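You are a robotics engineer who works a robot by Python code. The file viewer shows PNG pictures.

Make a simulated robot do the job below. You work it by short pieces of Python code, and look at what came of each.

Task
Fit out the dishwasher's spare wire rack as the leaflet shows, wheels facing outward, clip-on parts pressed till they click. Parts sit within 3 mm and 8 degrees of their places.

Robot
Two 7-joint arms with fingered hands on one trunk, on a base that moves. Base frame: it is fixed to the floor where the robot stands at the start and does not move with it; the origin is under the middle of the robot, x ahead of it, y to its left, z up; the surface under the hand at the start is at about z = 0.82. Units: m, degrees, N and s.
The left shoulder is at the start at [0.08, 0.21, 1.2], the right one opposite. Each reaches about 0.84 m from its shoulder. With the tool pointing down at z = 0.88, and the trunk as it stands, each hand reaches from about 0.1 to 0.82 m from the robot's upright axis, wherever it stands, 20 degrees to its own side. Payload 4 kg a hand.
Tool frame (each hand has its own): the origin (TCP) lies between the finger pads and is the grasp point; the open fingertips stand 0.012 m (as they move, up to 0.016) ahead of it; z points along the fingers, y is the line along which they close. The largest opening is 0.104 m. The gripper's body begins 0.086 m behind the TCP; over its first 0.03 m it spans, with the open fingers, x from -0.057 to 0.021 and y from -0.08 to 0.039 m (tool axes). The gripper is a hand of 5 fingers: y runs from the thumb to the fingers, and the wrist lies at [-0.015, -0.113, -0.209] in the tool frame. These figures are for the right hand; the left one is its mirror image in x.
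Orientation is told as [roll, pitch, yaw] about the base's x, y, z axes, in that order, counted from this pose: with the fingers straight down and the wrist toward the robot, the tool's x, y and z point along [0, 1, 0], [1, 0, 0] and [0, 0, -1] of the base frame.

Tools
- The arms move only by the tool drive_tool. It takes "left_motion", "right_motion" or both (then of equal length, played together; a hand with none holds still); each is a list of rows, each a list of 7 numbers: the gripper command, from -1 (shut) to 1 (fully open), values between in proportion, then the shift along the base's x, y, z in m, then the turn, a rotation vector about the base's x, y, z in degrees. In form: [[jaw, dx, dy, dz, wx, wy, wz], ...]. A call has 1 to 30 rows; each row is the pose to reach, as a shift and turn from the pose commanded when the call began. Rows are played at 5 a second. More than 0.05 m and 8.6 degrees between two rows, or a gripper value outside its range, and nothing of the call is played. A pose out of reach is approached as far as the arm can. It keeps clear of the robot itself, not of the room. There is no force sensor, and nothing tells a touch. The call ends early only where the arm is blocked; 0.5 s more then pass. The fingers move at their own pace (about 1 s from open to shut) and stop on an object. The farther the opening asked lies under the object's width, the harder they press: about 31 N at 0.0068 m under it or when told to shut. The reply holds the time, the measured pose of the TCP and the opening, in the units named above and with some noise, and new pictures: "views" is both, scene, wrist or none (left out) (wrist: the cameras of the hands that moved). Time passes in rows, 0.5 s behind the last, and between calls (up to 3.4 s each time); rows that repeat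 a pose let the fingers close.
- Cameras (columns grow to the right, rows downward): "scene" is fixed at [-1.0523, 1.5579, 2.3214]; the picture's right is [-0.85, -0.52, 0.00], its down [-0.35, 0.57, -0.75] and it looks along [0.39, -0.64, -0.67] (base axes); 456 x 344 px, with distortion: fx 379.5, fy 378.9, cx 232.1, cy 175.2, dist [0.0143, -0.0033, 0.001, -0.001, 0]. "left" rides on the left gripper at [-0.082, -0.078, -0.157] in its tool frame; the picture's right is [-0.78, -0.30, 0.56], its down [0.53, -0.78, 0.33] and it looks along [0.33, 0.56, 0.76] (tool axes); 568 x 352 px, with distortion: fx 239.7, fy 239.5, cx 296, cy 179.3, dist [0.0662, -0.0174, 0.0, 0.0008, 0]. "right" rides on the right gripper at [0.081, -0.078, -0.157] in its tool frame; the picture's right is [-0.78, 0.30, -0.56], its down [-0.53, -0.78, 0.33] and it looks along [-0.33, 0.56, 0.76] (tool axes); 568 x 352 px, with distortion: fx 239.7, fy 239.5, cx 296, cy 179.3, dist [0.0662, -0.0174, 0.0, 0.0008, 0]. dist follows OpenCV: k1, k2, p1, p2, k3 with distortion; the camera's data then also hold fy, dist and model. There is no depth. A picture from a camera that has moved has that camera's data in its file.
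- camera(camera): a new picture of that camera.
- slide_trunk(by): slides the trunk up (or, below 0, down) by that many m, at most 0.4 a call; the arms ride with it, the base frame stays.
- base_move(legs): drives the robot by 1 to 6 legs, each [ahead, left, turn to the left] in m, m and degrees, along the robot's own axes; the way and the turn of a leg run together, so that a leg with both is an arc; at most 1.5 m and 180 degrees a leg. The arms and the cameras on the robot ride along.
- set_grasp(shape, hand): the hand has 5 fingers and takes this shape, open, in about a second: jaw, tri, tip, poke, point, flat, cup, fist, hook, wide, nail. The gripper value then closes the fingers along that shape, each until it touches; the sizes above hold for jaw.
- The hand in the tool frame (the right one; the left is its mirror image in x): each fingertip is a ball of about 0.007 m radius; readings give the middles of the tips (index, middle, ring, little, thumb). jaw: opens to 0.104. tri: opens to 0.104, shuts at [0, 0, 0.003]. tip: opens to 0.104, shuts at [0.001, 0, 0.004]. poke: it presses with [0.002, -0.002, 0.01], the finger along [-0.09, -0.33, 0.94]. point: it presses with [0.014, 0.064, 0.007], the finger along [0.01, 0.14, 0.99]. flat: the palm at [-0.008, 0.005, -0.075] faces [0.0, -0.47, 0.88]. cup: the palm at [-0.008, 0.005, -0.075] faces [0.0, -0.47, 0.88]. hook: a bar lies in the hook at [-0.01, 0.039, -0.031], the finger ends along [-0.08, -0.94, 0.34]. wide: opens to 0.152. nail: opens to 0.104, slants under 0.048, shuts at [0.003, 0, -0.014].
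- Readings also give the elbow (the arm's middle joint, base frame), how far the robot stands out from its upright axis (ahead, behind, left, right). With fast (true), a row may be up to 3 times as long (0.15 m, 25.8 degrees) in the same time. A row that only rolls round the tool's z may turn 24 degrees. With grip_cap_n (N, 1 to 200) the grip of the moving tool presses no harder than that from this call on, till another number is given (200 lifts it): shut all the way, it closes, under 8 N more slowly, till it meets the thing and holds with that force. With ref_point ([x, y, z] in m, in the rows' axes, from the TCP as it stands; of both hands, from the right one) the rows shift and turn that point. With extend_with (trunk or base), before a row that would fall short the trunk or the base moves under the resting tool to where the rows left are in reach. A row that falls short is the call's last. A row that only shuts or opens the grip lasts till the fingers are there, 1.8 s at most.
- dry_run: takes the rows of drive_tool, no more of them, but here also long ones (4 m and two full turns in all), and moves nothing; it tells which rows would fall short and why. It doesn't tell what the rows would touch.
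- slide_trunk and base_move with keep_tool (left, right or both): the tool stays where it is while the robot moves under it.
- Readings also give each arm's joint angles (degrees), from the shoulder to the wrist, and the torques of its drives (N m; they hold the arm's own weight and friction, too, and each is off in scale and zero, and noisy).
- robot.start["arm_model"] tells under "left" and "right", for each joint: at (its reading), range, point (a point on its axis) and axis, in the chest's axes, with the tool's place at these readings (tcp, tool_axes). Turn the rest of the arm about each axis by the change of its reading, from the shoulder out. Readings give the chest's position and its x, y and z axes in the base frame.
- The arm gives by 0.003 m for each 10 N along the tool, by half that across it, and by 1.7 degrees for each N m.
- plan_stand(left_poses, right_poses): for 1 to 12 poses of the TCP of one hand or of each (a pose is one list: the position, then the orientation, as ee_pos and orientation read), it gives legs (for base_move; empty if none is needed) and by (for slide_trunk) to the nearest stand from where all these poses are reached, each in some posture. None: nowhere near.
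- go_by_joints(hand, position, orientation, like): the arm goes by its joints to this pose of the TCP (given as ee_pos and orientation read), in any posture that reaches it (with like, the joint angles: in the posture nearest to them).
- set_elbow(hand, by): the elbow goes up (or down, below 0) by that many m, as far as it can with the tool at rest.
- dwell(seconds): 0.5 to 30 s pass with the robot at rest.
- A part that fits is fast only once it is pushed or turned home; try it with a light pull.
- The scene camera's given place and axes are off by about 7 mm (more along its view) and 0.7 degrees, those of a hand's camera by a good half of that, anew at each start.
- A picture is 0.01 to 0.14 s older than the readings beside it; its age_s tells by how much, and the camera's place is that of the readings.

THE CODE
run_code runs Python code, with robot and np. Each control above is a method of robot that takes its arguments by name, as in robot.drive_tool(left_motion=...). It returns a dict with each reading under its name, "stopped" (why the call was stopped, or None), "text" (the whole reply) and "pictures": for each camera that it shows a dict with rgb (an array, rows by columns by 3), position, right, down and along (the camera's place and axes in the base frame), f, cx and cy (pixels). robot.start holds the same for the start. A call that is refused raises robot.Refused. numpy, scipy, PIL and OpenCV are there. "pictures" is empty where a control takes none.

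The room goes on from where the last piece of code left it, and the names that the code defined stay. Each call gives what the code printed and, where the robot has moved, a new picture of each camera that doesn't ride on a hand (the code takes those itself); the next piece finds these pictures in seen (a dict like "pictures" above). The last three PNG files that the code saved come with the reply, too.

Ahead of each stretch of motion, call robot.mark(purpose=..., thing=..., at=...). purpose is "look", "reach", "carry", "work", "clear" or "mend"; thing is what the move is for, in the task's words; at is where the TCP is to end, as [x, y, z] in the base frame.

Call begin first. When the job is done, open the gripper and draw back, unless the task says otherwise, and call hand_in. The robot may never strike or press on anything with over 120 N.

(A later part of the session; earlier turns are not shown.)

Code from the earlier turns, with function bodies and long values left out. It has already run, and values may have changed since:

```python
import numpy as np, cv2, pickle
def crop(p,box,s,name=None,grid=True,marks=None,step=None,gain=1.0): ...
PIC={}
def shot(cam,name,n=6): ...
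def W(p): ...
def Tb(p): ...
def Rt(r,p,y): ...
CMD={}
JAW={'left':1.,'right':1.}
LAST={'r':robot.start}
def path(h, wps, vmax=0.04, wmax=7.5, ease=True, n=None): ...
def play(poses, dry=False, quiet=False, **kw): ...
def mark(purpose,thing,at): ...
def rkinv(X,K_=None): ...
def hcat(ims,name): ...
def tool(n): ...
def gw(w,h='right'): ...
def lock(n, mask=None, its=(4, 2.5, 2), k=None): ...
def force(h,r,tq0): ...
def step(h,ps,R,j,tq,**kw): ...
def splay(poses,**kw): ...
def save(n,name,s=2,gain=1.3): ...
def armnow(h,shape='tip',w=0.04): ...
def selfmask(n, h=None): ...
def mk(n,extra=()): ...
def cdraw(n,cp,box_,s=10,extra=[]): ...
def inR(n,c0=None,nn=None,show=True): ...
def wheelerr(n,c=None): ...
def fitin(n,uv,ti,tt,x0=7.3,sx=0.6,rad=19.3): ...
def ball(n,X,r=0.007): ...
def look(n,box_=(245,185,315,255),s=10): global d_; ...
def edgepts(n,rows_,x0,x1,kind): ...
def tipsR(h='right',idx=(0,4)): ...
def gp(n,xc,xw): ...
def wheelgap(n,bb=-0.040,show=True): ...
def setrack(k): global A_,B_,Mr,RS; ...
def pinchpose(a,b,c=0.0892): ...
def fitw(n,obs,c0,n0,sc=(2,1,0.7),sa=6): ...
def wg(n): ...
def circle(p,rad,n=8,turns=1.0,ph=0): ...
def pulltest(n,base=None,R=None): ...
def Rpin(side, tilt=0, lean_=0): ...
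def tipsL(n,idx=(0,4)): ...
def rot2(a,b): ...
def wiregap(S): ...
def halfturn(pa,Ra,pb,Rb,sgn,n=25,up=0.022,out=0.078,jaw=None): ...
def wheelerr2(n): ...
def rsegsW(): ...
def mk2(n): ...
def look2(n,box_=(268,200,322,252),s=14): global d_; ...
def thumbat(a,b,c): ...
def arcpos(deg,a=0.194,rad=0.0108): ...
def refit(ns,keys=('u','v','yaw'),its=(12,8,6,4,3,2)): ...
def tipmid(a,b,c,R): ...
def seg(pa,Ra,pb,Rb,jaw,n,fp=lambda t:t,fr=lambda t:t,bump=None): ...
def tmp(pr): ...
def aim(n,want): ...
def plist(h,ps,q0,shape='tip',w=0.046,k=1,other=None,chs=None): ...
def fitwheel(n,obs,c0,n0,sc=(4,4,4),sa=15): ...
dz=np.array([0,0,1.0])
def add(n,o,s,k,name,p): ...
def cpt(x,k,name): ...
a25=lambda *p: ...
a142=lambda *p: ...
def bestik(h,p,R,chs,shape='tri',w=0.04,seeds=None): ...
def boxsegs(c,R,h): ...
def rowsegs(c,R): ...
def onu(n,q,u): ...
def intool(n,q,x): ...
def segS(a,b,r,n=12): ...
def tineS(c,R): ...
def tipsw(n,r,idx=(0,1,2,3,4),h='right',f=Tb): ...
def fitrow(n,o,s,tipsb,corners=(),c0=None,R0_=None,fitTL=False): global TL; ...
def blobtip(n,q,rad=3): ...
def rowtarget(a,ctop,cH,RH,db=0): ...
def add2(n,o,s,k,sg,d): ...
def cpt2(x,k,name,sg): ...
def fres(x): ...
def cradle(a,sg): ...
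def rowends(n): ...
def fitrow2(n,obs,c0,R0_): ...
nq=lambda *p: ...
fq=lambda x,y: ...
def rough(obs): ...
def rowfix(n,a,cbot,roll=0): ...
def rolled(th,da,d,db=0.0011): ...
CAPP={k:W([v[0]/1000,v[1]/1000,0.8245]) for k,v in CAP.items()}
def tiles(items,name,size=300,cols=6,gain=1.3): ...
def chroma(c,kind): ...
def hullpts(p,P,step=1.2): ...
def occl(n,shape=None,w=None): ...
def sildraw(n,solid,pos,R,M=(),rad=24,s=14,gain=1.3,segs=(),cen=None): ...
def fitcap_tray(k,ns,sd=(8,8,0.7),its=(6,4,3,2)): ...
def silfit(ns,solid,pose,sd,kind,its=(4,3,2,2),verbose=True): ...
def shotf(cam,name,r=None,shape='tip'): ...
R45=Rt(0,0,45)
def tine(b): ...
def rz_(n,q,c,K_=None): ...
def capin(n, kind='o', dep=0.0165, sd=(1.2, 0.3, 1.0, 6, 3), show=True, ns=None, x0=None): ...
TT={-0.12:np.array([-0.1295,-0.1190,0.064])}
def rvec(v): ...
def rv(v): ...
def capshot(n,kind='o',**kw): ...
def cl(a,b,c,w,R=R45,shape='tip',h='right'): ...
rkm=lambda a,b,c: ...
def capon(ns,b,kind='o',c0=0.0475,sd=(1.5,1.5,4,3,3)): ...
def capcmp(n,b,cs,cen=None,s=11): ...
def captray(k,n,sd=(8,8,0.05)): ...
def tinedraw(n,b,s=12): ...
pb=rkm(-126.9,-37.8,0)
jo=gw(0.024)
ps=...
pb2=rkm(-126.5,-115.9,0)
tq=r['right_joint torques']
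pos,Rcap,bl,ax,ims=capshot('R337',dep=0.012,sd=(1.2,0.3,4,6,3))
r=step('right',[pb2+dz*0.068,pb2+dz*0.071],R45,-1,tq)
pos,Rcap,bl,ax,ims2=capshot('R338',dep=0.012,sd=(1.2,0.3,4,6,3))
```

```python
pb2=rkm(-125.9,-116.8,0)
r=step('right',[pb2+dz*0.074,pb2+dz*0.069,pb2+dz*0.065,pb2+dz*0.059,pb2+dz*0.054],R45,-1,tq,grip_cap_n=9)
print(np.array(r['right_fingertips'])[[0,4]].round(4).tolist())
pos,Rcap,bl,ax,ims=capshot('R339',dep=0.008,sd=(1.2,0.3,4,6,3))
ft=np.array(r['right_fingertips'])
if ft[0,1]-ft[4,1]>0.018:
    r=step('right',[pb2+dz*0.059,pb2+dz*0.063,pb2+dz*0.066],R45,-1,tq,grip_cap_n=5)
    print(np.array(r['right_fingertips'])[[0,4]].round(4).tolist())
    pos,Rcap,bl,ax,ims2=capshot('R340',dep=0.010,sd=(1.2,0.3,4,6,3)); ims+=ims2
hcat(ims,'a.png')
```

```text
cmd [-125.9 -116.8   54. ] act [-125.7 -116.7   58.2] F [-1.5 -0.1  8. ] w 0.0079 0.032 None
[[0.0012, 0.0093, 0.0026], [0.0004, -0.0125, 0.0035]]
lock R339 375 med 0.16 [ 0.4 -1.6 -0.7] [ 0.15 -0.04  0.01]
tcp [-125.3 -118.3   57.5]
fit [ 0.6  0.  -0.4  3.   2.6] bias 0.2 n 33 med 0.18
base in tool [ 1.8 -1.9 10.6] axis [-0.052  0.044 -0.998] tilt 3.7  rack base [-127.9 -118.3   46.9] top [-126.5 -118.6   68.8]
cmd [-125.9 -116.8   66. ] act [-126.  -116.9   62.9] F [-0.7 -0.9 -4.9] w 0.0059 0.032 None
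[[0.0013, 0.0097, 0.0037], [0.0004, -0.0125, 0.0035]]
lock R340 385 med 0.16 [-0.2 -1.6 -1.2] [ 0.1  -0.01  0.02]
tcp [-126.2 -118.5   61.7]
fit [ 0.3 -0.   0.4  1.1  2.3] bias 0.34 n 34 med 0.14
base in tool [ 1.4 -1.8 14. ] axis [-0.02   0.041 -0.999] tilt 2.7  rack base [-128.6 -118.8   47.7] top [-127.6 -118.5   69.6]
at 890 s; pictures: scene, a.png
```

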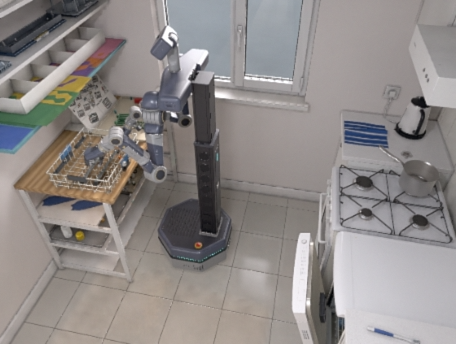

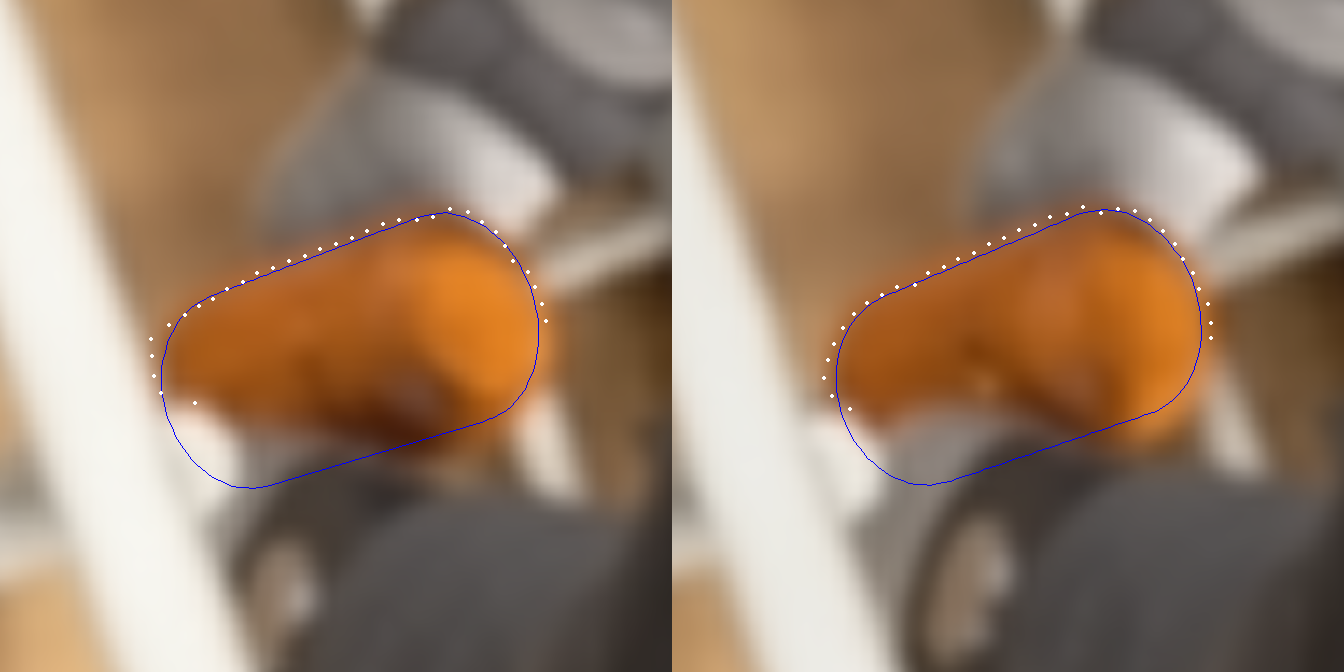

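```python
TT[-0.12]=np.array([-0.1288,-0.1188,0.064]); TT[-0.04]=np.array([-0.1288,-0.039,0.064])
Rg=Rt(0,0,-10); pc_=CAPP['o3']; print(Tb(pc_))
ph=pc_+dz*0.0475-Rg@np.array([0.001,-0.001,0])
wps=[(pb2+dz*0.075,R45,jo),(pb2+dz*0.105,R45,jo),(rkm(-125,-135,150),Rt(0,0,40),jo),(W([0.59,0.03,0.975]),Rt(0,0,22),gw(0.028)),(W([0.66,-0.22,0.95]),Rt(0,0,-2),gw(0.028)),(ph+dz*0.04,Rg,gw(0.028)),(ph,Rg,gw(0.028))]
ps=path('right',wps,vmax=0.045)
q=plist('right',ps,r['right_joint angles'],'tip',0.026,2,armnow('left'))
plist('right',[(ph-dz*0.028,Rg)],q,'tip',0.024,1)
```

```text
[ 0.69038368 -0.31930451  0.8245    ]
0 [-126. -117.   87.] room 0.265 tab 0.077 rackH -0.010 wireH 14.500 rackA 0.114 oth 0.255 e 0.000 [-17.   7. -16. 104.   9. -74. -11.]
2 [-119. -153.  151.] room 0.234 tab 0.140 rackH 0.025 wireH 45.000 rackA 0.149 oth 0.259 e 0.001 [-15.  11. -13. 113.   8. -88.  -6.]
4 [ -94. -235.  153.] room 0.218 tab 0.143 rackH 0.028 wireH 65.600 rackA 0.163 oth 0.325 e 0.000 [ -7.  10.  -7. 116.   8. -89. -10.]
6 [ -72. -317.  150.] room 0.207 tab 0.139 rackH 0.086 wireH 82.100 rackA 0.173 oth 0.361 e 0.001 [  1.  11.   0. 114.  11. -89. -15.]
8 [ -51. -399.  142.] room 0.201 tab 0.131 rackH 0.165 wireH 95.000 rackA 0.182 oth 0.364 e 0.001 [  9.  14.   6. 108.  13. -87. -21.]
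10 [ -31. -481.  133.] room 0.188 tab 0.123 rackH 0.228 wireH 110.500 rackA 0.185 oth 0.370 e 0.001 [ 16.  20.  10.  98.  13. -85. -25.]
12 [  -9. -561.  114.] room 0.168 tab 0.104 rackH 0.272 wireH 126.600 rackA 0.185 oth 0.379 e 0.001 [ 22.  27.  13.  85.  12. -79. -29.]
14 [   7. -621.   73.] room 0.123 tab 0.062 rackH 0.303 wireH 117.600 rackA 0.195 oth 0.388 e 0.001 [ 27.  32.  15.  69.  11. -69. -33.]
15 [   7. -621.   52.] room 0.118 tab 0.041 rackH 0.296 wireH 107.500 rackA 0.195 oth 0.387 e 0.000 [ 27.  31.  15.  66.  12. -65. -34.]
0 [   7. -621.   24.] room 0.107 tab 0.013 rackH 0.289 wireH 87.000 rackA 0.194  e 0.000 [ 27.  31.  15.  62.  13. -60. -36.]
at 890 s; pictures: none, as the robot has not moved
```

```python
mark('clear','orange cap',pb2+dz*0.105)
r=play({'right':[(pb2+dz*0.063,R45,jo),(pb2+dz*0.072,R45,jo)]},quiet=True)
mark('reach','orange cap',ph-dz*0.028)
ps=path('right',wps[1:],vmax=0.045)
r=splay({'right':ps},grip_cap_n=4)
shotf('right','R341'); print(Tb(tool('R341')[0]))
pos,bl,ims=captray('o3','R341')
save('R341','b.png',gain=1.0)
hcat(ims,'a.png')
```

```text
t 895.0 stopped None base [0.0891, 0.1844, 19.6] chest [0.0913, 0.1887, 1.2925]
  right uvz [ 0.6925 -0.3192  0.8687] ori [ -0.1   0.3 -10. ] err [ 1.3  1.3 -3.3] [-0.   0.3  0. ] w 0.0249 elb [ 0.357 -0.12   1.026] 
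    q [26.7, 31.1, 15.8, 66.4, 11.7, -65.2, -34.2] tq [0.42, 13.63, -1.94, 4.48, 0.3, 0.41, 0.26]
[ 0.69127983 -0.31870626  0.86970399]
fit [-2.3  2.2  0. ] bias 0.52 n 47 med 0.15
o3 [ 688.1 -317.1  824.5]
in tool [ 1.  -3.2 45.2]
at 895 s; pictures: scene, b.png, a.png
```

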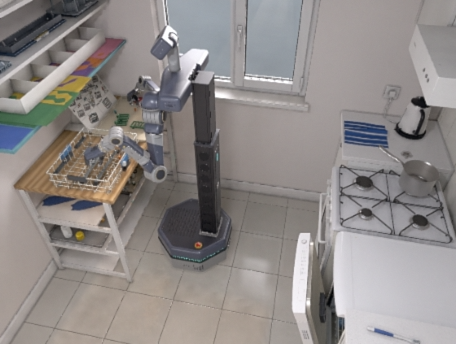

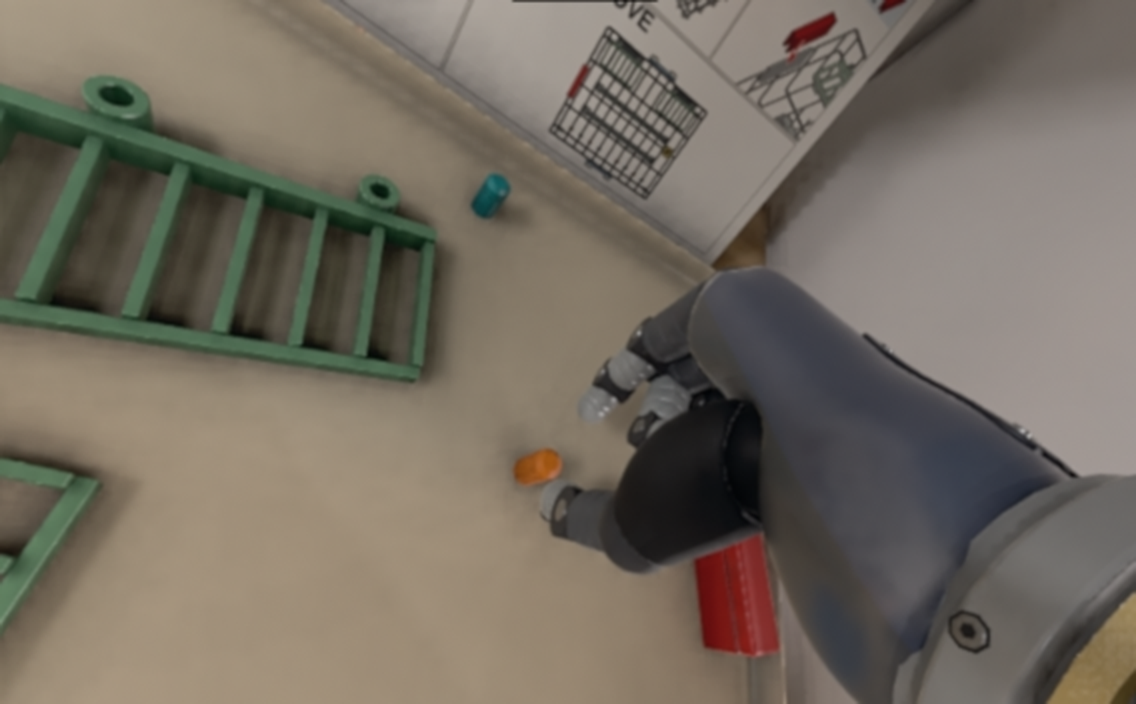

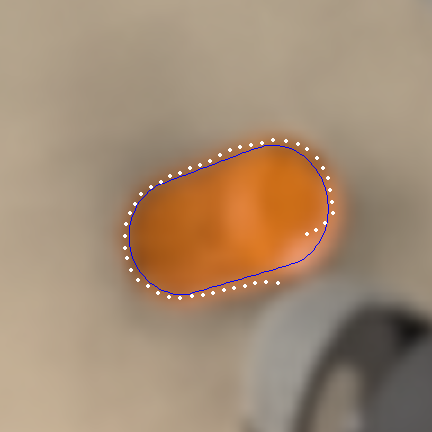

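```python
TGT=np.array([0.001,-0.001,0.0187])
def godown(bl,R,j=None):
    j=JAW['right'] if j is None else j
    p0=CMD['right'][0]; d=R@(bl-TGT); pg=p0+d
    lat=d.copy(); lat[2]=0
    r=play({'right':[(p0+lat+dz*d[2]*0.35,R,j),(p0+lat+dz*d[2]*0.8,R,j),(pg,R,j)]},quiet=True)
    return pg,r
CAPP['o3']=pos
pg,r=godown(bl,Rg)
shotf('right','R342'); print(Tb(tool('R342')[0]))
pos,bl,ims=captray('o3','R342')
hcat(ims+[crop(PIC['R342'],(265,200,310,250),9,grid=True)],'a.png')
```

```text
[ 0.68958485 -0.3203829   0.84421657]
fit [1.  0.5 0. ] bias 0.28 n 57 med 0.17
o3 [ 689.  -316.6  824.5]
in tool [ 3.6 -1.1 19.7]
at 896 s; pictures: scene, a.png
```

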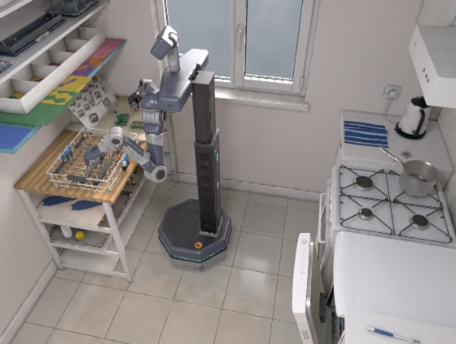

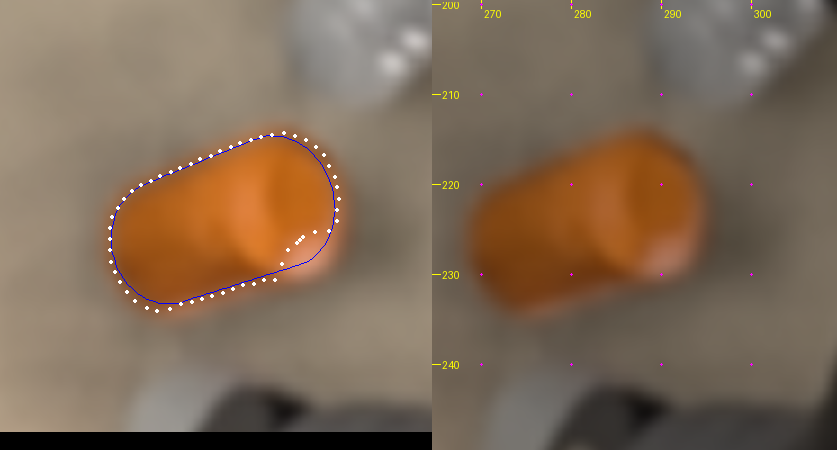

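```python
def closeon(bl,R,lift=0.04,extra=0.0):
    d=R@(bl-TGT); pg=CMD['right'][0]+d
    r=play({'right':[(pg,R,gw(0.020)),(pg,R,-1),(pg,R,-1),(pg+dz*0.005,R,-1),(pg+dz*0.02,R,-1),(pg+dz*lift,R,-1)]},grip_cap_n=4,quiet=True)
    print(np.array(r['right_fingertips'])[[0,4]].round(4).tolist(), r['right_grip_width'])
    return pg,r
pt=tine(0.08); mark('carry','orange cap',pt+dz*0.002)
pg,r=closeon(bl-np.array([0.0002,0,0]),Rg)
shotf('right','R343')
pos,Rcap,bl,ax,ims=capin('R343')
hcat(ims+[crop(PIC[n],(265,200,310,250),12,grid=True) for n in ('R343','R329')],'a.png')
TT[0.08]=np.array([-0.1288,0.0808,0.064])
p1=rkm(-126.5,83,89)
wps=[(pg+dz*0.09+W([-0.01,0.03,0]),Rg,-1),(W([0.62,-0.02,0.985]),Rt(0,0,15),-1),(W([0.56,0.2,0.985]),Rt(0,0,35),-1),(p1+dz*0.075,R45,-1),(p1+dz*0.012,R45,-1)]
ps=path('right',wps,vmax=0.045)+[(p1,R45,-1)]
q=plist('right',ps,r['right_joint angles'],'tip',0.012,3,armnow('left'))
plist('right',[(pt+dz*z,R45) for z in (0.0,-0.006)],q,'tip',0.012,1,armnow('left'))
```

```text
[[0.0012, 0.0117, 0.0032], [0.0001, -0.0122, 0.0033]] 0.0087
fit [ 0.9  0.2 -2.   3.   6.6] bias -0.37 n 44 med 0.19
base in tool [ 2.3 -1.7 17.7] axis [-0.053  0.115 -0.992] tilt 7.4  rack base [   3.7 -615.4   46.1] top [   6.  -617.1   68. ]
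0 [   2. -608.   82.] room 0.130 tab 0.071 rackH 0.294 wireH 128.100 rackA 0.190 oth 0.384 e 0.000 [ 25.  30.  15.  74.  11. -71. -31.]
3 [ -20. -501.  130.] room 0.182 tab 0.120 rackH 0.237 wireH 126.200 rackA 0.182 oth 0.372 e 0.001 [ 17.  22.  11.  95.  11. -83. -24.]
6 [ -44. -378.  154.] room 0.188 tab 0.143 rackH 0.149 wireH 113.100 rackA 0.176 oth 0.364 e 0.001 [  7.  16.   3. 108.  11. -89. -16.]
9 [ -71. -254.  165.] room 0.196 tab 0.154 rackH 0.046 wireH 96.400 rackA 0.158 oth 0.347 e 0.001 [ -5.  14.  -6. 113.   7. -91.  -7.]
12 [-101. -129.  165.] room 0.214 tab 0.154 rackH 0.039 wireH 72.000 rackA 0.136 oth 0.246 e 0.001 [-19.  18. -15. 109.   3. -89.   4.]
15 [-118.   -3.  164.] room 0.226 tab 0.154 rackH 0.039 wireH 59.800 rackA 0.114 oth 0.151 e 0.001 [-33.  29. -20.  94.   1. -86.  14.]
18 [-126.   83.  122.] room 0.258 tab 0.112 rackH -0.003 wireH 30.300 rackA 0.109 oth 0.124 e 0.001 [-41.  35. -22.  76.   1. -74.  19.]
20 [-126.   83.   89.] room 0.271 tab 0.078 rackH -0.010 wireH 19.300 rackA 0.102 oth 0.144 e 0.000 [-41.  33. -23.  72.   1. -68.  20.]
0 [-129.   80.   64.] room 0.284 tab 0.053 rackH -0.014 wireH 8.500 rackA 0.093 oth 0.151 e 0.000 [-41.  31. -23.  70.  -0. -64.  20.]
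1 [-129.   80.   58.] room 0.286 tab 0.047 rackH -0.014 wireH 6.100 rackA 0.089 oth 0.152 e 0.000 [-41.  31. -23.  70.  -0. -63.  20.]
at 898 s; pictures: scene, a.png
```

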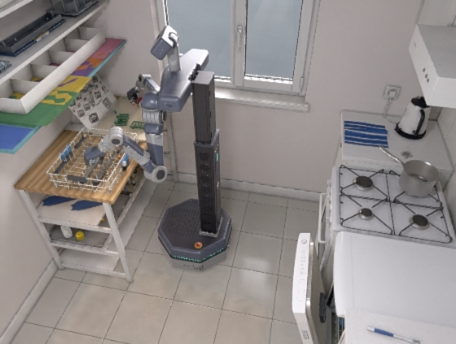

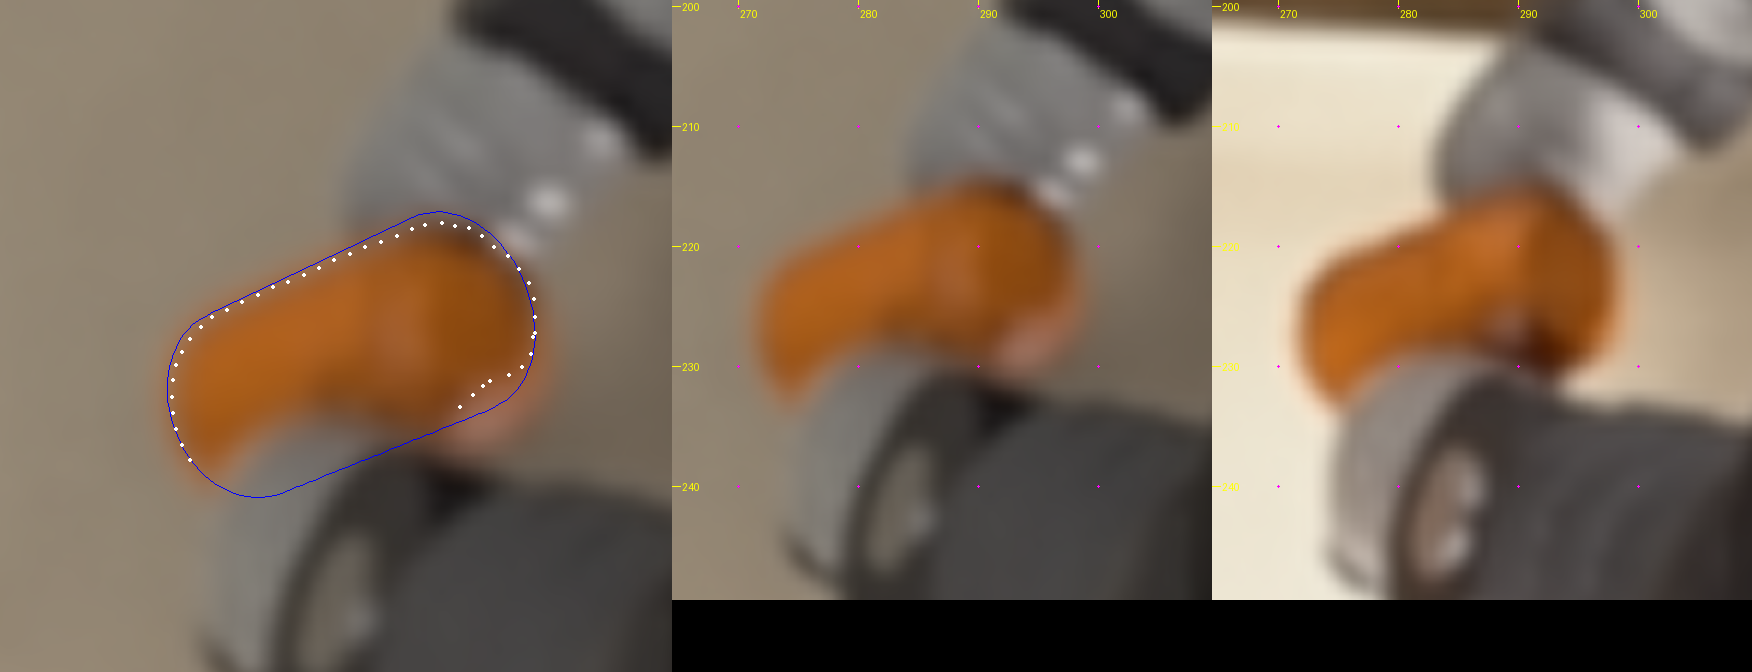

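```python
r=splay({'right':ps})
print(np.array(r['right_fingertips'])[[0,4]].round(4).tolist())
pos,Rcap,bl,ax,ims=capshot('R344')
shot('left','L212')
hcat(ims+[tinedraw('R344',0.08),crop(PIC['L212'],(468,150,568,270),6,grid=False,gain=0.9)],'a.png')
```

```text
t 903.8 stopped None base [0.0891, 0.1844, 19.6] chest [0.0918, 0.1891, 1.2921]
  right uvz [0.5379 0.378  0.909 ] ori [ 0.1  0.1 44.9] err [ 1.  -1.6 -0.4] [ 0.   0.1 -0.1] w 0.0095 elb [0.343 0.025 1.03 ] 
    q [-40.1, 32.5, -23.8, 73.7, 0.8, -68.6, 19.9] tq [0.92, 12.85, 0.47, 4.22, -0.27, 0.43, 0.17]
[[0.0012, 0.0117, 0.0032], [0.0, -0.0124, 0.0033]]
lock R344 265 med 0.18 [-0.8 -2.3 -0.1] [-0.07 -0.05  0.1 ]
tcp [-126.9   80.6   87.4]
fit [ 0.   0.1 -1.7  1.   5. ] bias 0.64 n 43 med 0.17
base in tool [ 0.9 -1.5 18. ] axis [-0.017  0.088 -0.996] tilt 5.3  rack base [-128.7   80.1   69.4] top [-127.    81.2   91.3]
at 904 s; pictures: scene
```

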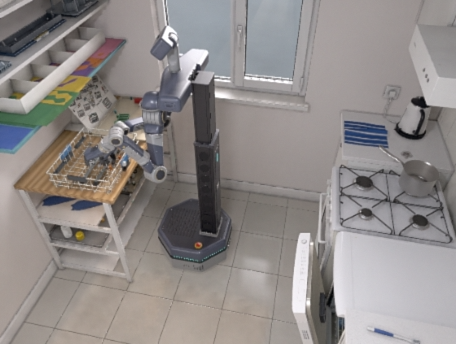

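```python
hcat(ims+[tinedraw('R344',0.08,10)],'a.png')
crop(PIC['L212'],(448,150,568,290),6,'b.png',grid=False,gain=0.9)
```

```text
at 904 s; pictures: a.png, b.png
```

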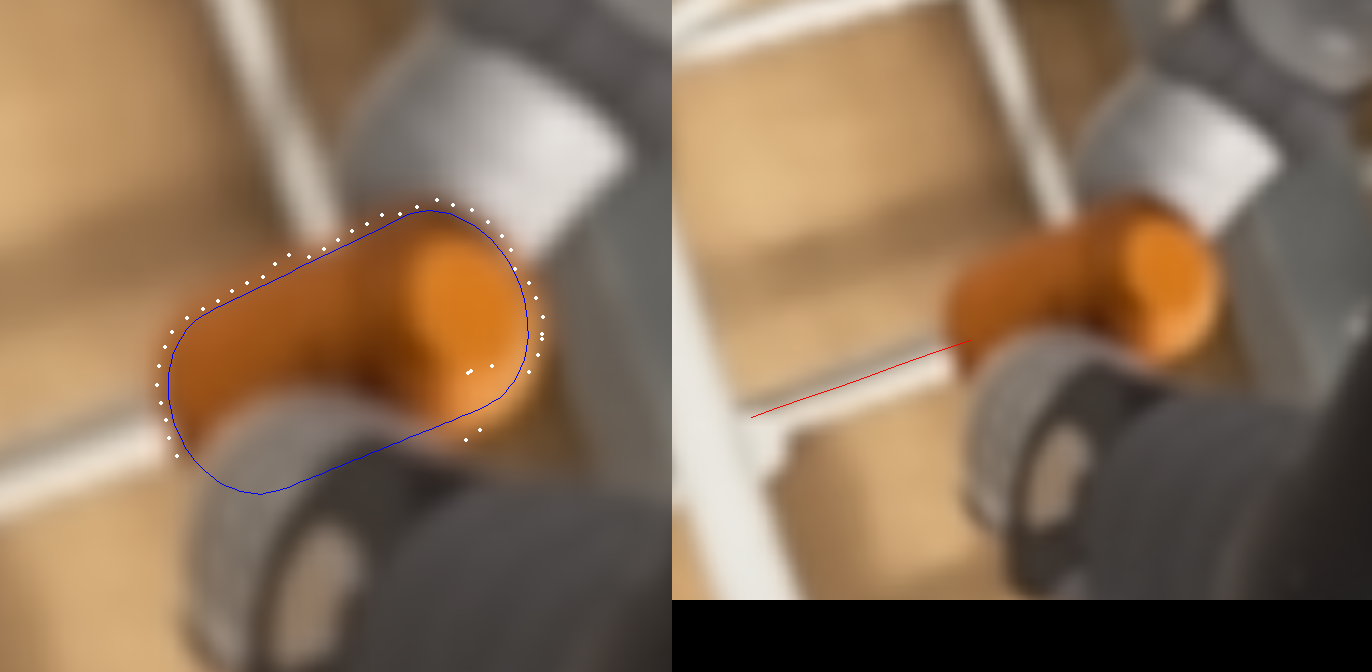

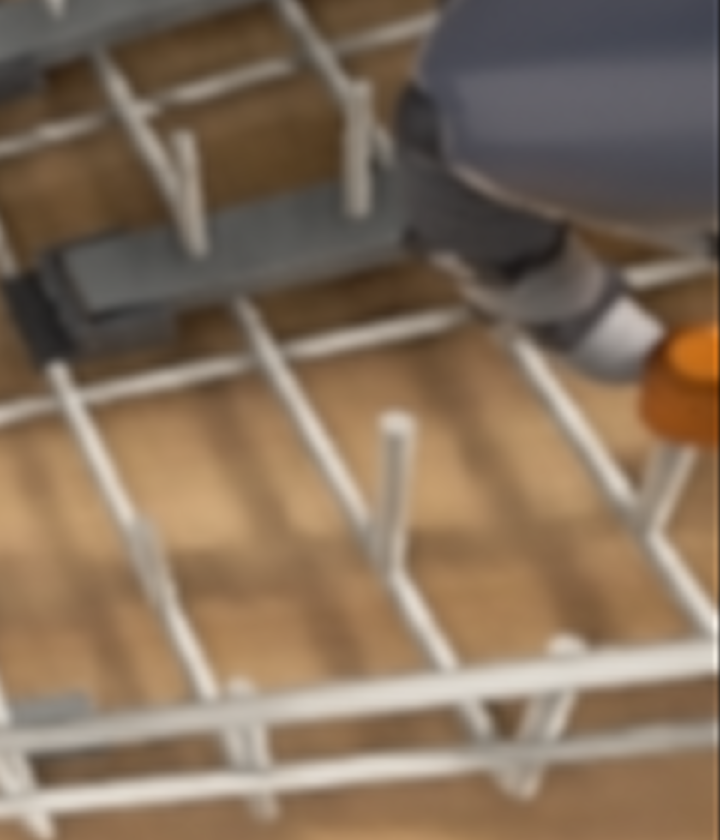

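```python
cnt=[344]
def nm():
    cnt[0]+=1; return 'R%d'%cnt[0]
def seatcap(b,kind,R,pos,tcpc,thing,bl):
    # pos: measured cap base (world), tcpc: measured TCP height (rack, m)
    d=TT[b]-rkinv(pos); p=CMD['right'][0]+rv([d[0],d[1],0]); print('corr',(d*1000).round(1))
    tq=LAST['r']['right_joint torques']; dn=-d[2]
    r=step('right',[p-dz*(dn*0.5),p-dz*(dn+0.001),p-dz*(dn+0.005),p-dz*(dn+0.008)],R,-1,tq)
    F=force('right',r,tq)
    n=nm(); pos2,Rc_,bl2,ax,ims=capshot(n,kind)
    ok=F[2]<2 and rkinv(pos2)[2]<TT[b][2]-0.004
    print('ok',ok)
    return ok,p,tq,pos2,ims
def presscap(b,kind,R,pos2,tq,thing,over=0.0115):
    p=CMD['right'][0]; d=TT[b]-rkinv(pos2); p=p+rv([d[0]*0.5,d[1]*0.5,0])
    ds=rkinv(pos2)[2]-(TT[b][2]-0.0163); ps_=p-dz*ds
    mark('work',thing,ps_)
    r=step('right',[p-dz*ds*0.55,ps_+dz*0.001,ps_,ps_-dz*over*0.55,ps_-dz*over],R,-1,tq,grip_cap_n=9)
    ft=np.array(r['right_fingertips']); print(ft[[0,4]].round(4).tolist())
    pos3,_,_,_,ims=capshot(nm(),kind,dep=0.008,sd=(1.2,0.3,4,6,3))
    if ft[0,1]-ft[4,1]>0.018:
        r=step('right',[ps_-dz*(over-0.005),ps_-dz*(over-0.009),ps_-dz*(over-0.0125)],R,-1,tq,grip_cap_n=5)
        print(np.array(r['right_fingertips'])[[0,4]].round(4).tolist())
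        pos3,_,_,_,ims2=capshot(nm(),kind,dep=0.010,sd=(1.2,0.3,4,6,3)); ims+=ims2
    return ps_,r,pos3,ims
TT[0.08]=np.array([-0.1288,0.0804,0.064])
ok,p,tq,pos2,ims=seatcap(0.08,'o',R45,pos,0.0874,'orange cap',bl)
if ok:
    ps_,r,pos3,ims=presscap(0.08,'o',R45,pos2,tq,'orange cap')
hcat(ims,'a.png')
```

```text
corr [-0.1  0.3 -5.4]
cmd [-126.6   83.3   75.6] act [-126.4   83.    75.2] F [-0.1  0.   0.1] w 0.0095 0.032 None
lock R345 263 med 0.22 [-1.5 -2.3 -1.5] [-0.11  0.01  0.11]
tcp [-127.9   80.7   73.7]
fit [ 0.   0.1 -1.8  0.2  4. ] bias 0.48 n 41 med 0.09
base in tool [ 0.7 -1.3 17.9] axis [-0.003  0.071 -0.998] tilt 4.3  rack base [-129.3   80.3   55.8] top [-128.1   81.3   77.7]
ok True
cmd [-126.4   83.3   56. ] act [-126.1   83.    59.2] F [-0.9 -1.4  5.6] w 0.0088 0.032 None
[[0.0005, 0.01, 0.0052], [0.0001, -0.0122, 0.0026]]
lock R346 253 med 0.23 [-0.8 -1.8  0.3] [-0.09  0.01  0.03]
tcp [-127.    81.2   59.5]
fit [ 0.5 -0.  -0.1  1.4  2.9] bias 0.28 n 33 med 0.16
base in tool [ 1.  -1.5 11.8] axis [-0.024  0.05  -0.998] tilt 3.2  rack base [-128.8   80.9   47.7] top [-127.6   81.2   69.7]
cmd [-126.4   83.3   68.5] act [-127.    83.6   69.8] F [-0.1 -0.2 -1. ] w 0.0075 0.032 None
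[[0.0008, 0.0111, 0.0041], [0.0001, -0.0122, 0.0026]]
lock R347 260 med 0.24 [-0.4 -1.7 -1.7] [-0.2   0.05  0.11]
tcp [-127.4   81.9   68.1]
fit [-0.3 -0.1  2.   0.2  3.2] bias 0.45 n 34 med 0.15
base in tool [ 0.2 -1.3 15.4] axis [-0.004  0.055 -0.998] tilt 3.3  rack base [-128.6   81.2   52.8] top [-127.6   82.    74.7]
at 908 s; pictures: scene, a.png
```

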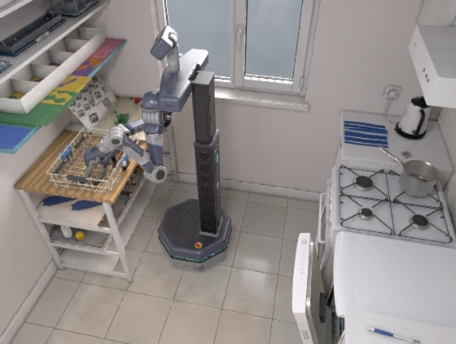

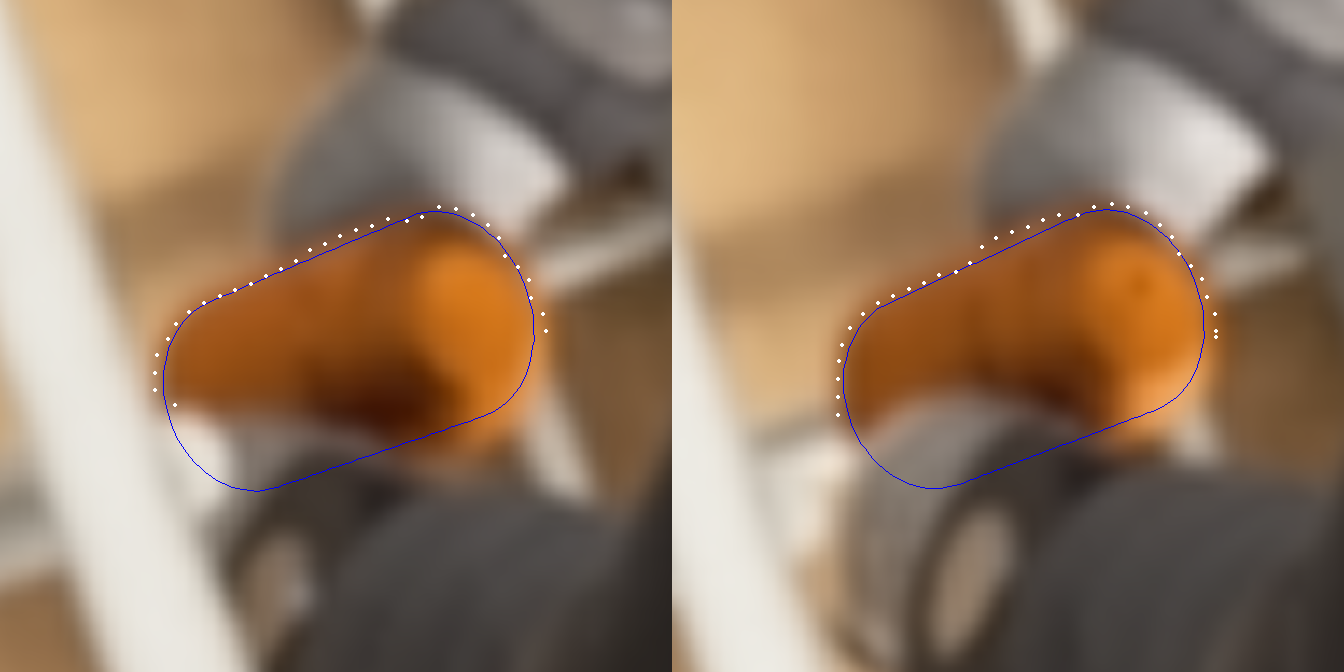

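```python
pb=rkm(-125.8,82.7,0)
r=step('right',[pb+dz*0.073,pb+dz*0.069,pb+dz*0.065,pb+dz*0.058,pb+dz*0.0525],R45,-1,tq,grip_cap_n=11)
ft=np.array(r['right_fingertips']); print(ft[[0,4]].round(4).tolist())
pos,Rcap,bl,ax,ims=capshot(nm(),dep=0.008,sd=(1.2,0.3,4,6,3))
if ft[0,1]-ft[4,1]>0.018:
    r=step('right',[pb+dz*0.058,pb+dz*0.062,pb+dz*0.066],R45,-1,tq,grip_cap_n=5)
    print(np.array(r['right_fingertips'])[[0,4]].round(4).tolist())
    pos,Rcap,bl,ax,ims2=capshot(nm(),dep=0.010,sd=(1.2,0.3,4,6,3)); ims+=ims2
hcat(ims,'a.png')
```

```text
cmd [-125.8   82.7   52.5] act [-125.1   83.2   57.1] F [-1.3 -1.2  7.3] w 0.0072 0.032 None
[[0.0009, 0.0089, 0.0043], [0.0014, -0.0122, 0.0035]]
lock R348 251 med 0.25 [-1.3 -1.7  0.1] [-0.19  0.06  0.15]
tcp [-126.5   81.6   57.1]
fit [-0.1 -0.  -2.8  0.8  3.3] bias 0.26 n 31 med 0.19
base in tool [ 1.1 -2.   9.1] axis [-0.014  0.057 -0.998] tilt 3.3  rack base [-128.6   81.    48. ] top [-127.5   81.6   70. ]
cmd [-125.8   82.7   66. ] act [-126.7   83.1   64.8] F [-0.4 -0.1 -0.3] w 0.0083 0.032 None
[[0.001, 0.0105, 0.0043], [0.0014, -0.0122, 0.0035]]
lock R349 259 med 0.22 [ 0.1 -2.4  0.3] [-0.1  -0.07  0.02]
tcp [-126.7   80.7   65.1]
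fit [-0.3 -0.  -2.4  0.4  2.6] bias 0.59 n 34 med 0.19
base in tool [ 1.  -1.2 11.5] axis [-0.006  0.046 -0.999] tilt 2.8  rack base [-128.3   80.6   53.7] top [-127.4   81.2   75.6]
at 910 s; pictures: scene, a.png
```

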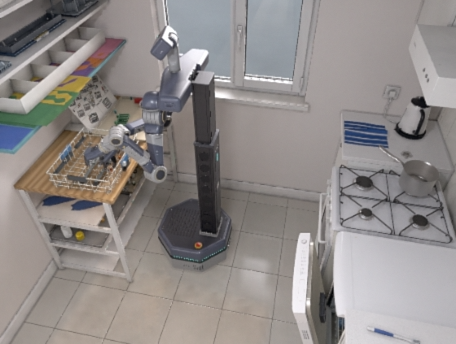

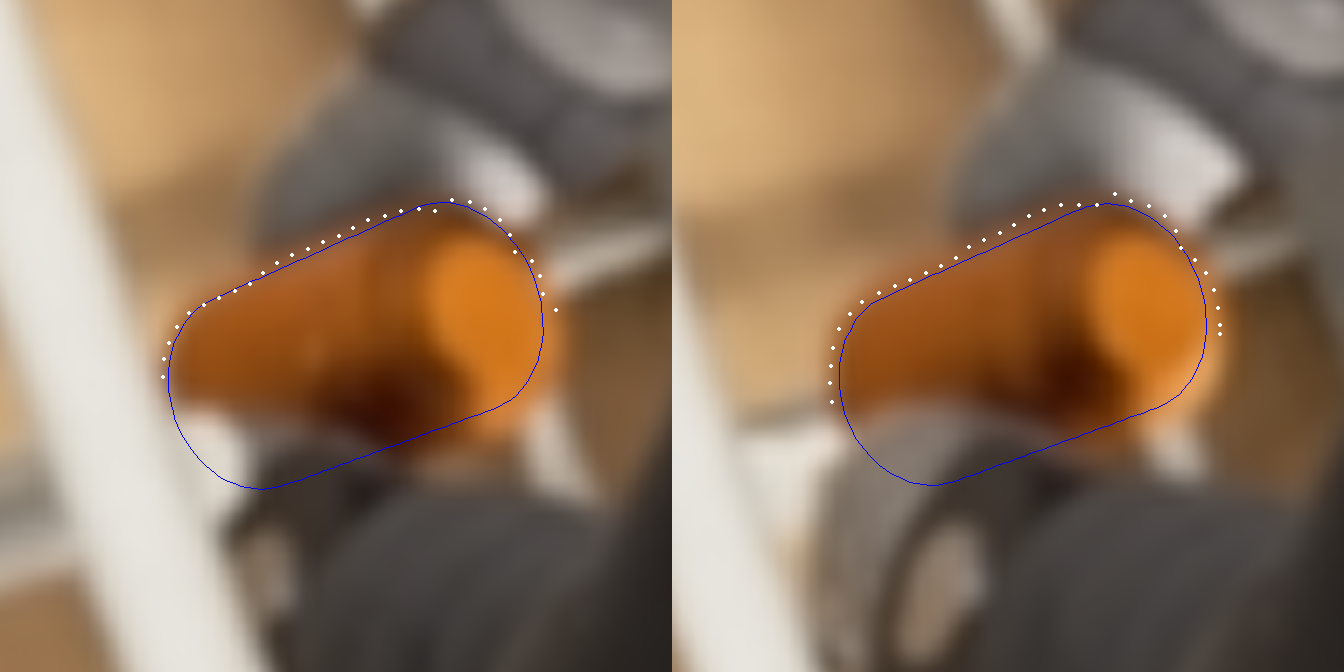

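```python
pb=rkm(-126.7,82.5,0); jp=gw(0.0055)
r=play({'right':[(pb+dz*0.060,R45,-1),(pb+dz*0.060,R45,gw(0.02)),(pb+dz*0.072,R45,gw(0.02)),(pb+dz*0.085,R45,gw(0.02)),(pb+dz*0.086,R45,jp),(pb+dz*0.084,R45,jp)]},quiet=True,grip_cap_n=12)
tq=r['right_joint torques']; print(np.array(r['right_fingertips'])[[0,4]].round(4).tolist(),r['right_grip_width'])
n=nm(); shotf('right',n); lock(n,mk(n),its=(5,3,2,2)); tipsw(n,r,(0,4),f=rkinv)
hcat([tinedraw(n,0.08,10)],'a.png')
```

```text
[[0.0007, 0.0093, 0.0031], [0.0004, -0.0101, 0.0021]] 0.0095
lock R350 262 med 0.19 [-0.4 -1.2 -0.3] [-0.12 -0.04  0.06]
[[-120.7, 87.9, 80.3], [-134.7, 74.3, 81.4]]
at 912 s; pictures: scene, a.png
```

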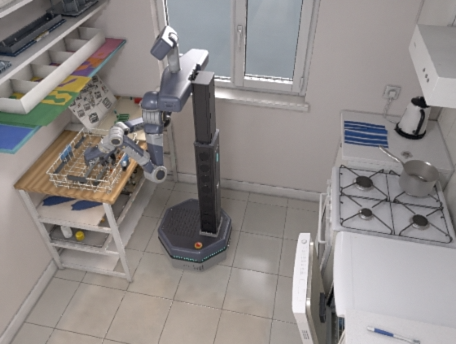

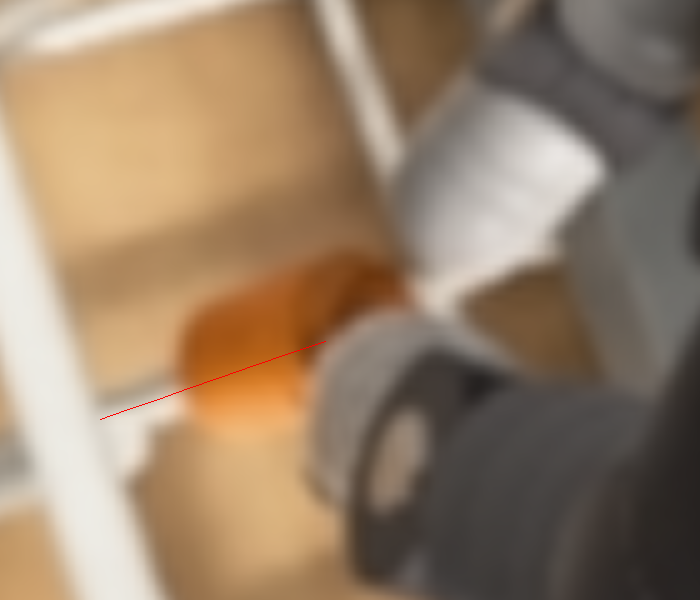

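```python
pb=rkm(-127.2,82.4,0)
r=step('right',[pb+dz*0.080,pb+dz*0.076,pb+dz*0.072],R45,jp,tq)
ft=np.array(r['right_fingertips']); print(ft[[0,4]].round(4).tolist())
n=nm(); shotf('right',n); lock(n,mk(n),its=(5,3,2,2)); tipsw(n,r,(0,4),f=rkinv); ims=[tinedraw(n,0.08,10)]
if abs(ft[0,0]-0.0007)<0.002 and abs(ft[4,0])<0.002:
    r=step('right',[pb+dz*0.069,pb+dz*0.066],R45,jp,tq)
    ft=np.array(r['right_fingertips']); print(ft[[0,4]].round(4).tolist())
    n=nm(); shotf('right',n); lock(n,mk(n),its=(5,3,2,2)); tipsw(n,r,(0,4),f=rkinv); ims+=[tinedraw(n,0.08,10)]
hcat(ims,'a.png')
```

```text
cmd [-127.2   82.4   72. ] act [-126.7   82.4   76.3] F [-0.3 -1.3  7.3] w 0.0046 0.032 None
[[0.001, 0.0127, 0.005], [-0.0001, -0.0092, 0.0028]]
lock R351 254 med 0.24 [-1.2 -1.4 -1. ] [-0.16  0.02  0.14]
[[-119.4, 90.5, 70.4], [-134.6, 74.7, 72.5]]
cmd [-127.2   82.4   66. ] act [-127.1   82.7   65.7] F [0.7 0.2 1.5] w 0.0078 0.032 None
[[0.0013, 0.0112, 0.0037], [-0.0003, -0.0117, 0.0028]]
lock R352 271 med 0.22 [-0.4 -2.2 -0.2] [-0.12  0.01  0.16]
[[-120.3, 89.1, 61.8], [-135.9, 72.2, 62.8]]
at 914 s; pictures: scene, a.png
```

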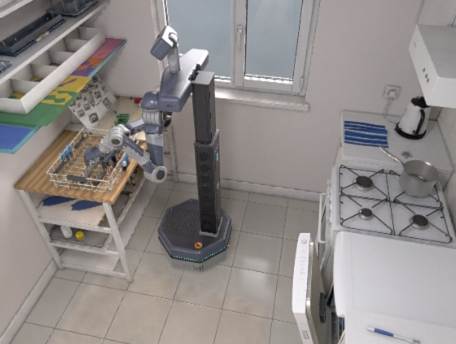

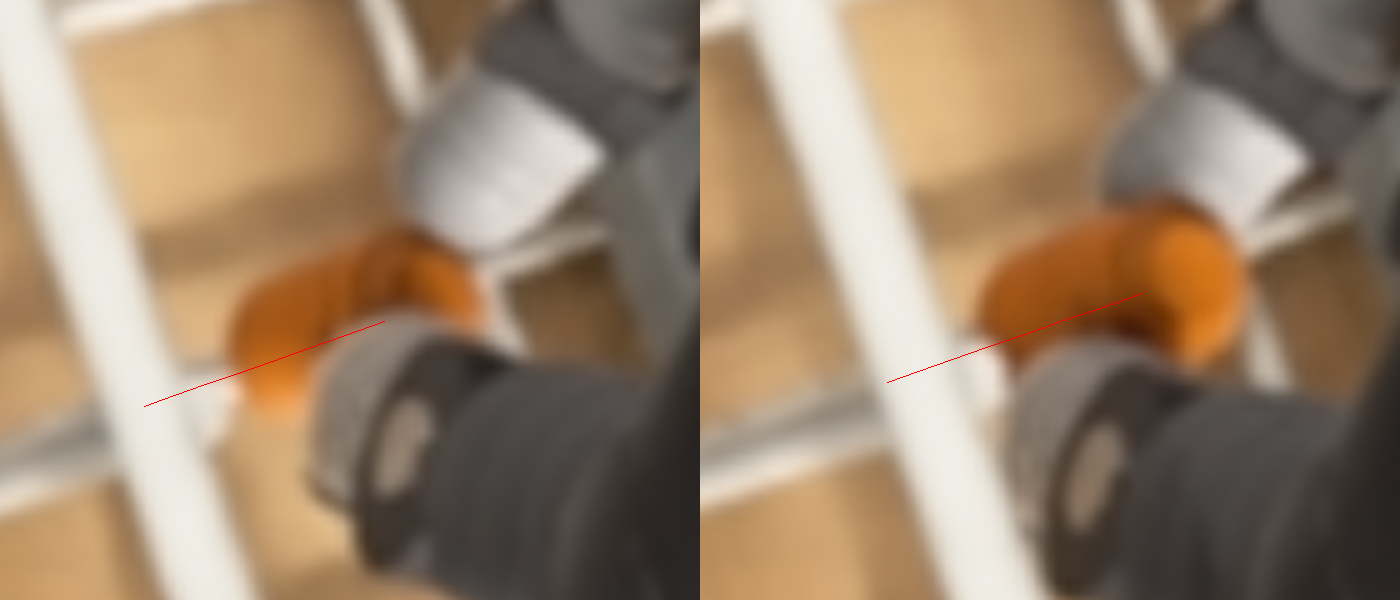

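```python
r=step('right',[pb+dz*0.064,pb+dz*0.064,pb+dz*0.068,pb+dz*0.072],R45,-1,tq,grip_cap_n=5)
print(np.array(r['right_fingertips'])[[0,4]].round(4).tolist())
pos,Rcap,bl,ax,ims=capshot(nm(),dep=0.014,sd=(1.2,0.3,4,6,3))
hcat(ims,'a.png')
```

```text
cmd [-127.2   82.4   72. ] act [-126.3   81.5   70.7] F [ 0.5 -0.  -0.6] w 0.007 0.032 None
[[0.0015, 0.0119, 0.004], [-0.0003, -0.0108, 0.0034]]
lock R353 268 med 0.22 [-1.9 -0.6  0.4] [-0.12  0.04  0.07]
tcp [-128.2   80.9   71. ]
fit [-0.  -0.   0.6 -1.6  3.3] bias 0.64 n 39 med 0.16
base in tool [ 0.2 -0.3 18.3] axis [ 0.027  0.057 -0.998] tilt 3.7  rack base [-128.6   80.8   52.7] top [-128.    82.1   74.7]
at 916 s; pictures: scene, a.png
```

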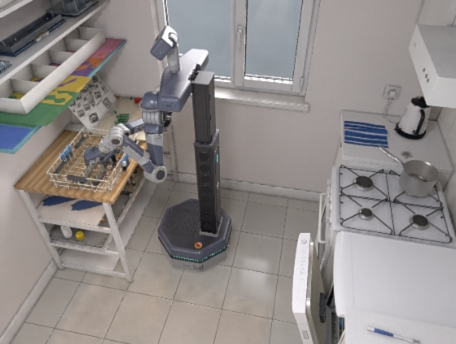

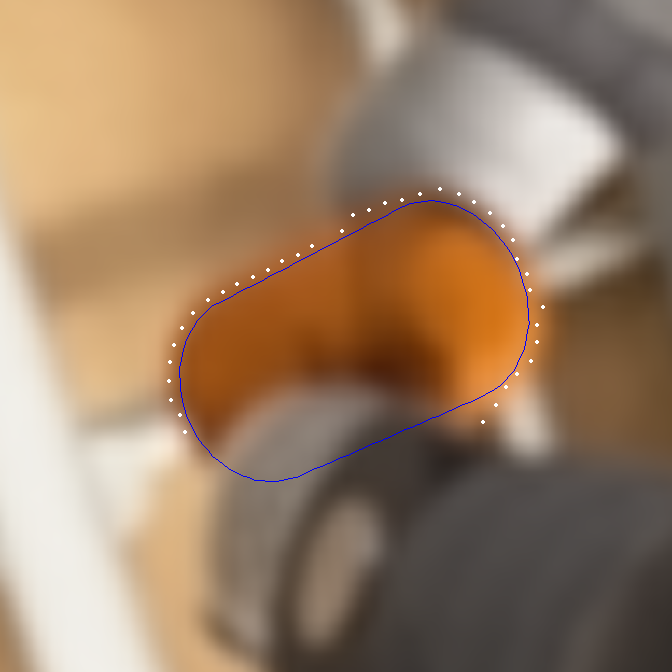

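```python
r=step('right',[pb+dz*0.080,pb+dz*0.088,pb+dz*0.093],R45,-1,tq)
pos,Rcap,bl,ax,ims=capshot(nm())
ok,p,tq,pos2,ims=seatcap(0.08,'o',R45,pos,0,'orange cap',bl)
def presscap(b,kind,R,pos2,tq,thing,over=0.0135,cap=13):
    p=CMD['right'][0]; d=TT[b]-rkinv(pos2); p=p+rv([d[0]*0.5,d[1]*0.5,0])
    ds=rkinv(pos2)[2]-(TT[b][2]-0.0163); ps_=p-dz*ds
    mark('work',thing,ps_)
    r=step('right',[p-dz*ds*0.4,p-dz*ds*0.8,ps_,ps_-dz*over*0.6,ps_-dz*over],R,-1,tq,grip_cap_n=cap)
    ft=np.array(r['right_fingertips']); print(ft[[0,4]].round(4).tolist())
    pos3,_,_,_,ims=capshot(nm(),kind,dep=0.008,sd=(1.2,0.3,4,6,3))
    if ft[0,1]-ft[4,1]>0.017:
        r=step('right',[ps_-dz*(over-0.006),ps_-dz*(over-0.011),ps_-dz*(over-0.015)],R,-1,tq,grip_cap_n=5)
        print(np.array(r['right_fingertips'])[[0,4]].round(4).tolist())
        pos3,_,_,_,ims2=capshot(nm(),kind,dep=0.010,sd=(1.2,0.3,4,6,3)); ims+=ims2
    return ps_,r,pos3,ims
if ok:
    ps_,r,pos3,ims=presscap(0.08,'o',R45,pos2,tq,'orange cap')
hcat(ims,'a.png')
```

```text
cmd [-127.2   82.4   93. ] act [-126.7   81.7   92.5] F [-0.3 -0.2  0. ] w 0.0067 0.032 None
lock R354 269 med 0.17 [-1.1 -1.2 -0.8] [-0.04  0.    0.03]
tcp [-127.8   80.5   91.7]
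fit [ 0.4  0.2 -2.1 -0.2  1.9] bias 0.68 n 42 med 0.23
base in tool [ 1.3 -0.4 17.8] axis [ 0.003  0.033 -0.999] tilt 2.1  rack base [-129.    81.2   73.9] top [-128.5   81.8   95.8]
corr [ 0.2 -0.8 -9.9]
cmd [-127.    81.6   75.1] act [-127.7   81.1   74.8] F [ 0.7 -0.1  0.8] w 0.0067 0.032 None
lock R355 263 med 0.22 [-0.2 -1.8 -0.9] [-0.11 -0.01  0.07]
tcp [-127.9   79.3   73.9]
fit [ 0.6  0.2 -2.6  1.5  3.7] bias 0.41 n 43 med 0.15
base in tool [ 1.9 -0.8 17.2] axis [-0.026  0.065 -0.998] tilt 4.2  rack base [-129.8   80.1   56.6] top [-128.3   80.7   78.6]
ok True
cmd [-126.5   81.8   52.7] act [-126.1   82.9   60. ] F [-0.3 -1.9 10.9] w 0.0085 0.032 None
[[0.0017, 0.0089, 0.0034], [0.0007, -0.0121, 0.0026]]
lock R356 257 med 0.25 [-0.6 -2.2 -1.3] [-0.14  0.02  0.06]
tcp [-126.8   80.7   58.7]
fit [ 0.7  0.  -1.1  1.2  2.7] bias 0.19 n 33 med 0.2
base in tool [ 2.  -1.9  9.8] axis [-0.021  0.047 -0.999] tilt 2.7  rack base [-129.5   80.9   48.9] top [-128.5   81.2   70.8]
cmd [-126.5   81.8   67.7] act [-125.8   82.8   65.2] F [-0.6 -0.8  1.7] w 0.0071 0.032 None
[[0.0006, 0.0108, 0.004], [0.0007, -0.0121, 0.0026]]
lock R357 263 med 0.22 [-1.1 -3.   0.6] [-0.16 -0.03  0.09]
tcp [-126.9   79.9   65.8]
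fit [0.7 0.  0.1 1.  1.6] bias 0.5 n 36 med 0.15
base in tool [ 1.5 -0.9 13.4] axis [-0.017  0.027 -0.999] tilt 2.0  rack base [-128.7   80.3   52.4] top [-127.9   80.5   74.4]
at 921 s; pictures: scene, a.png
```

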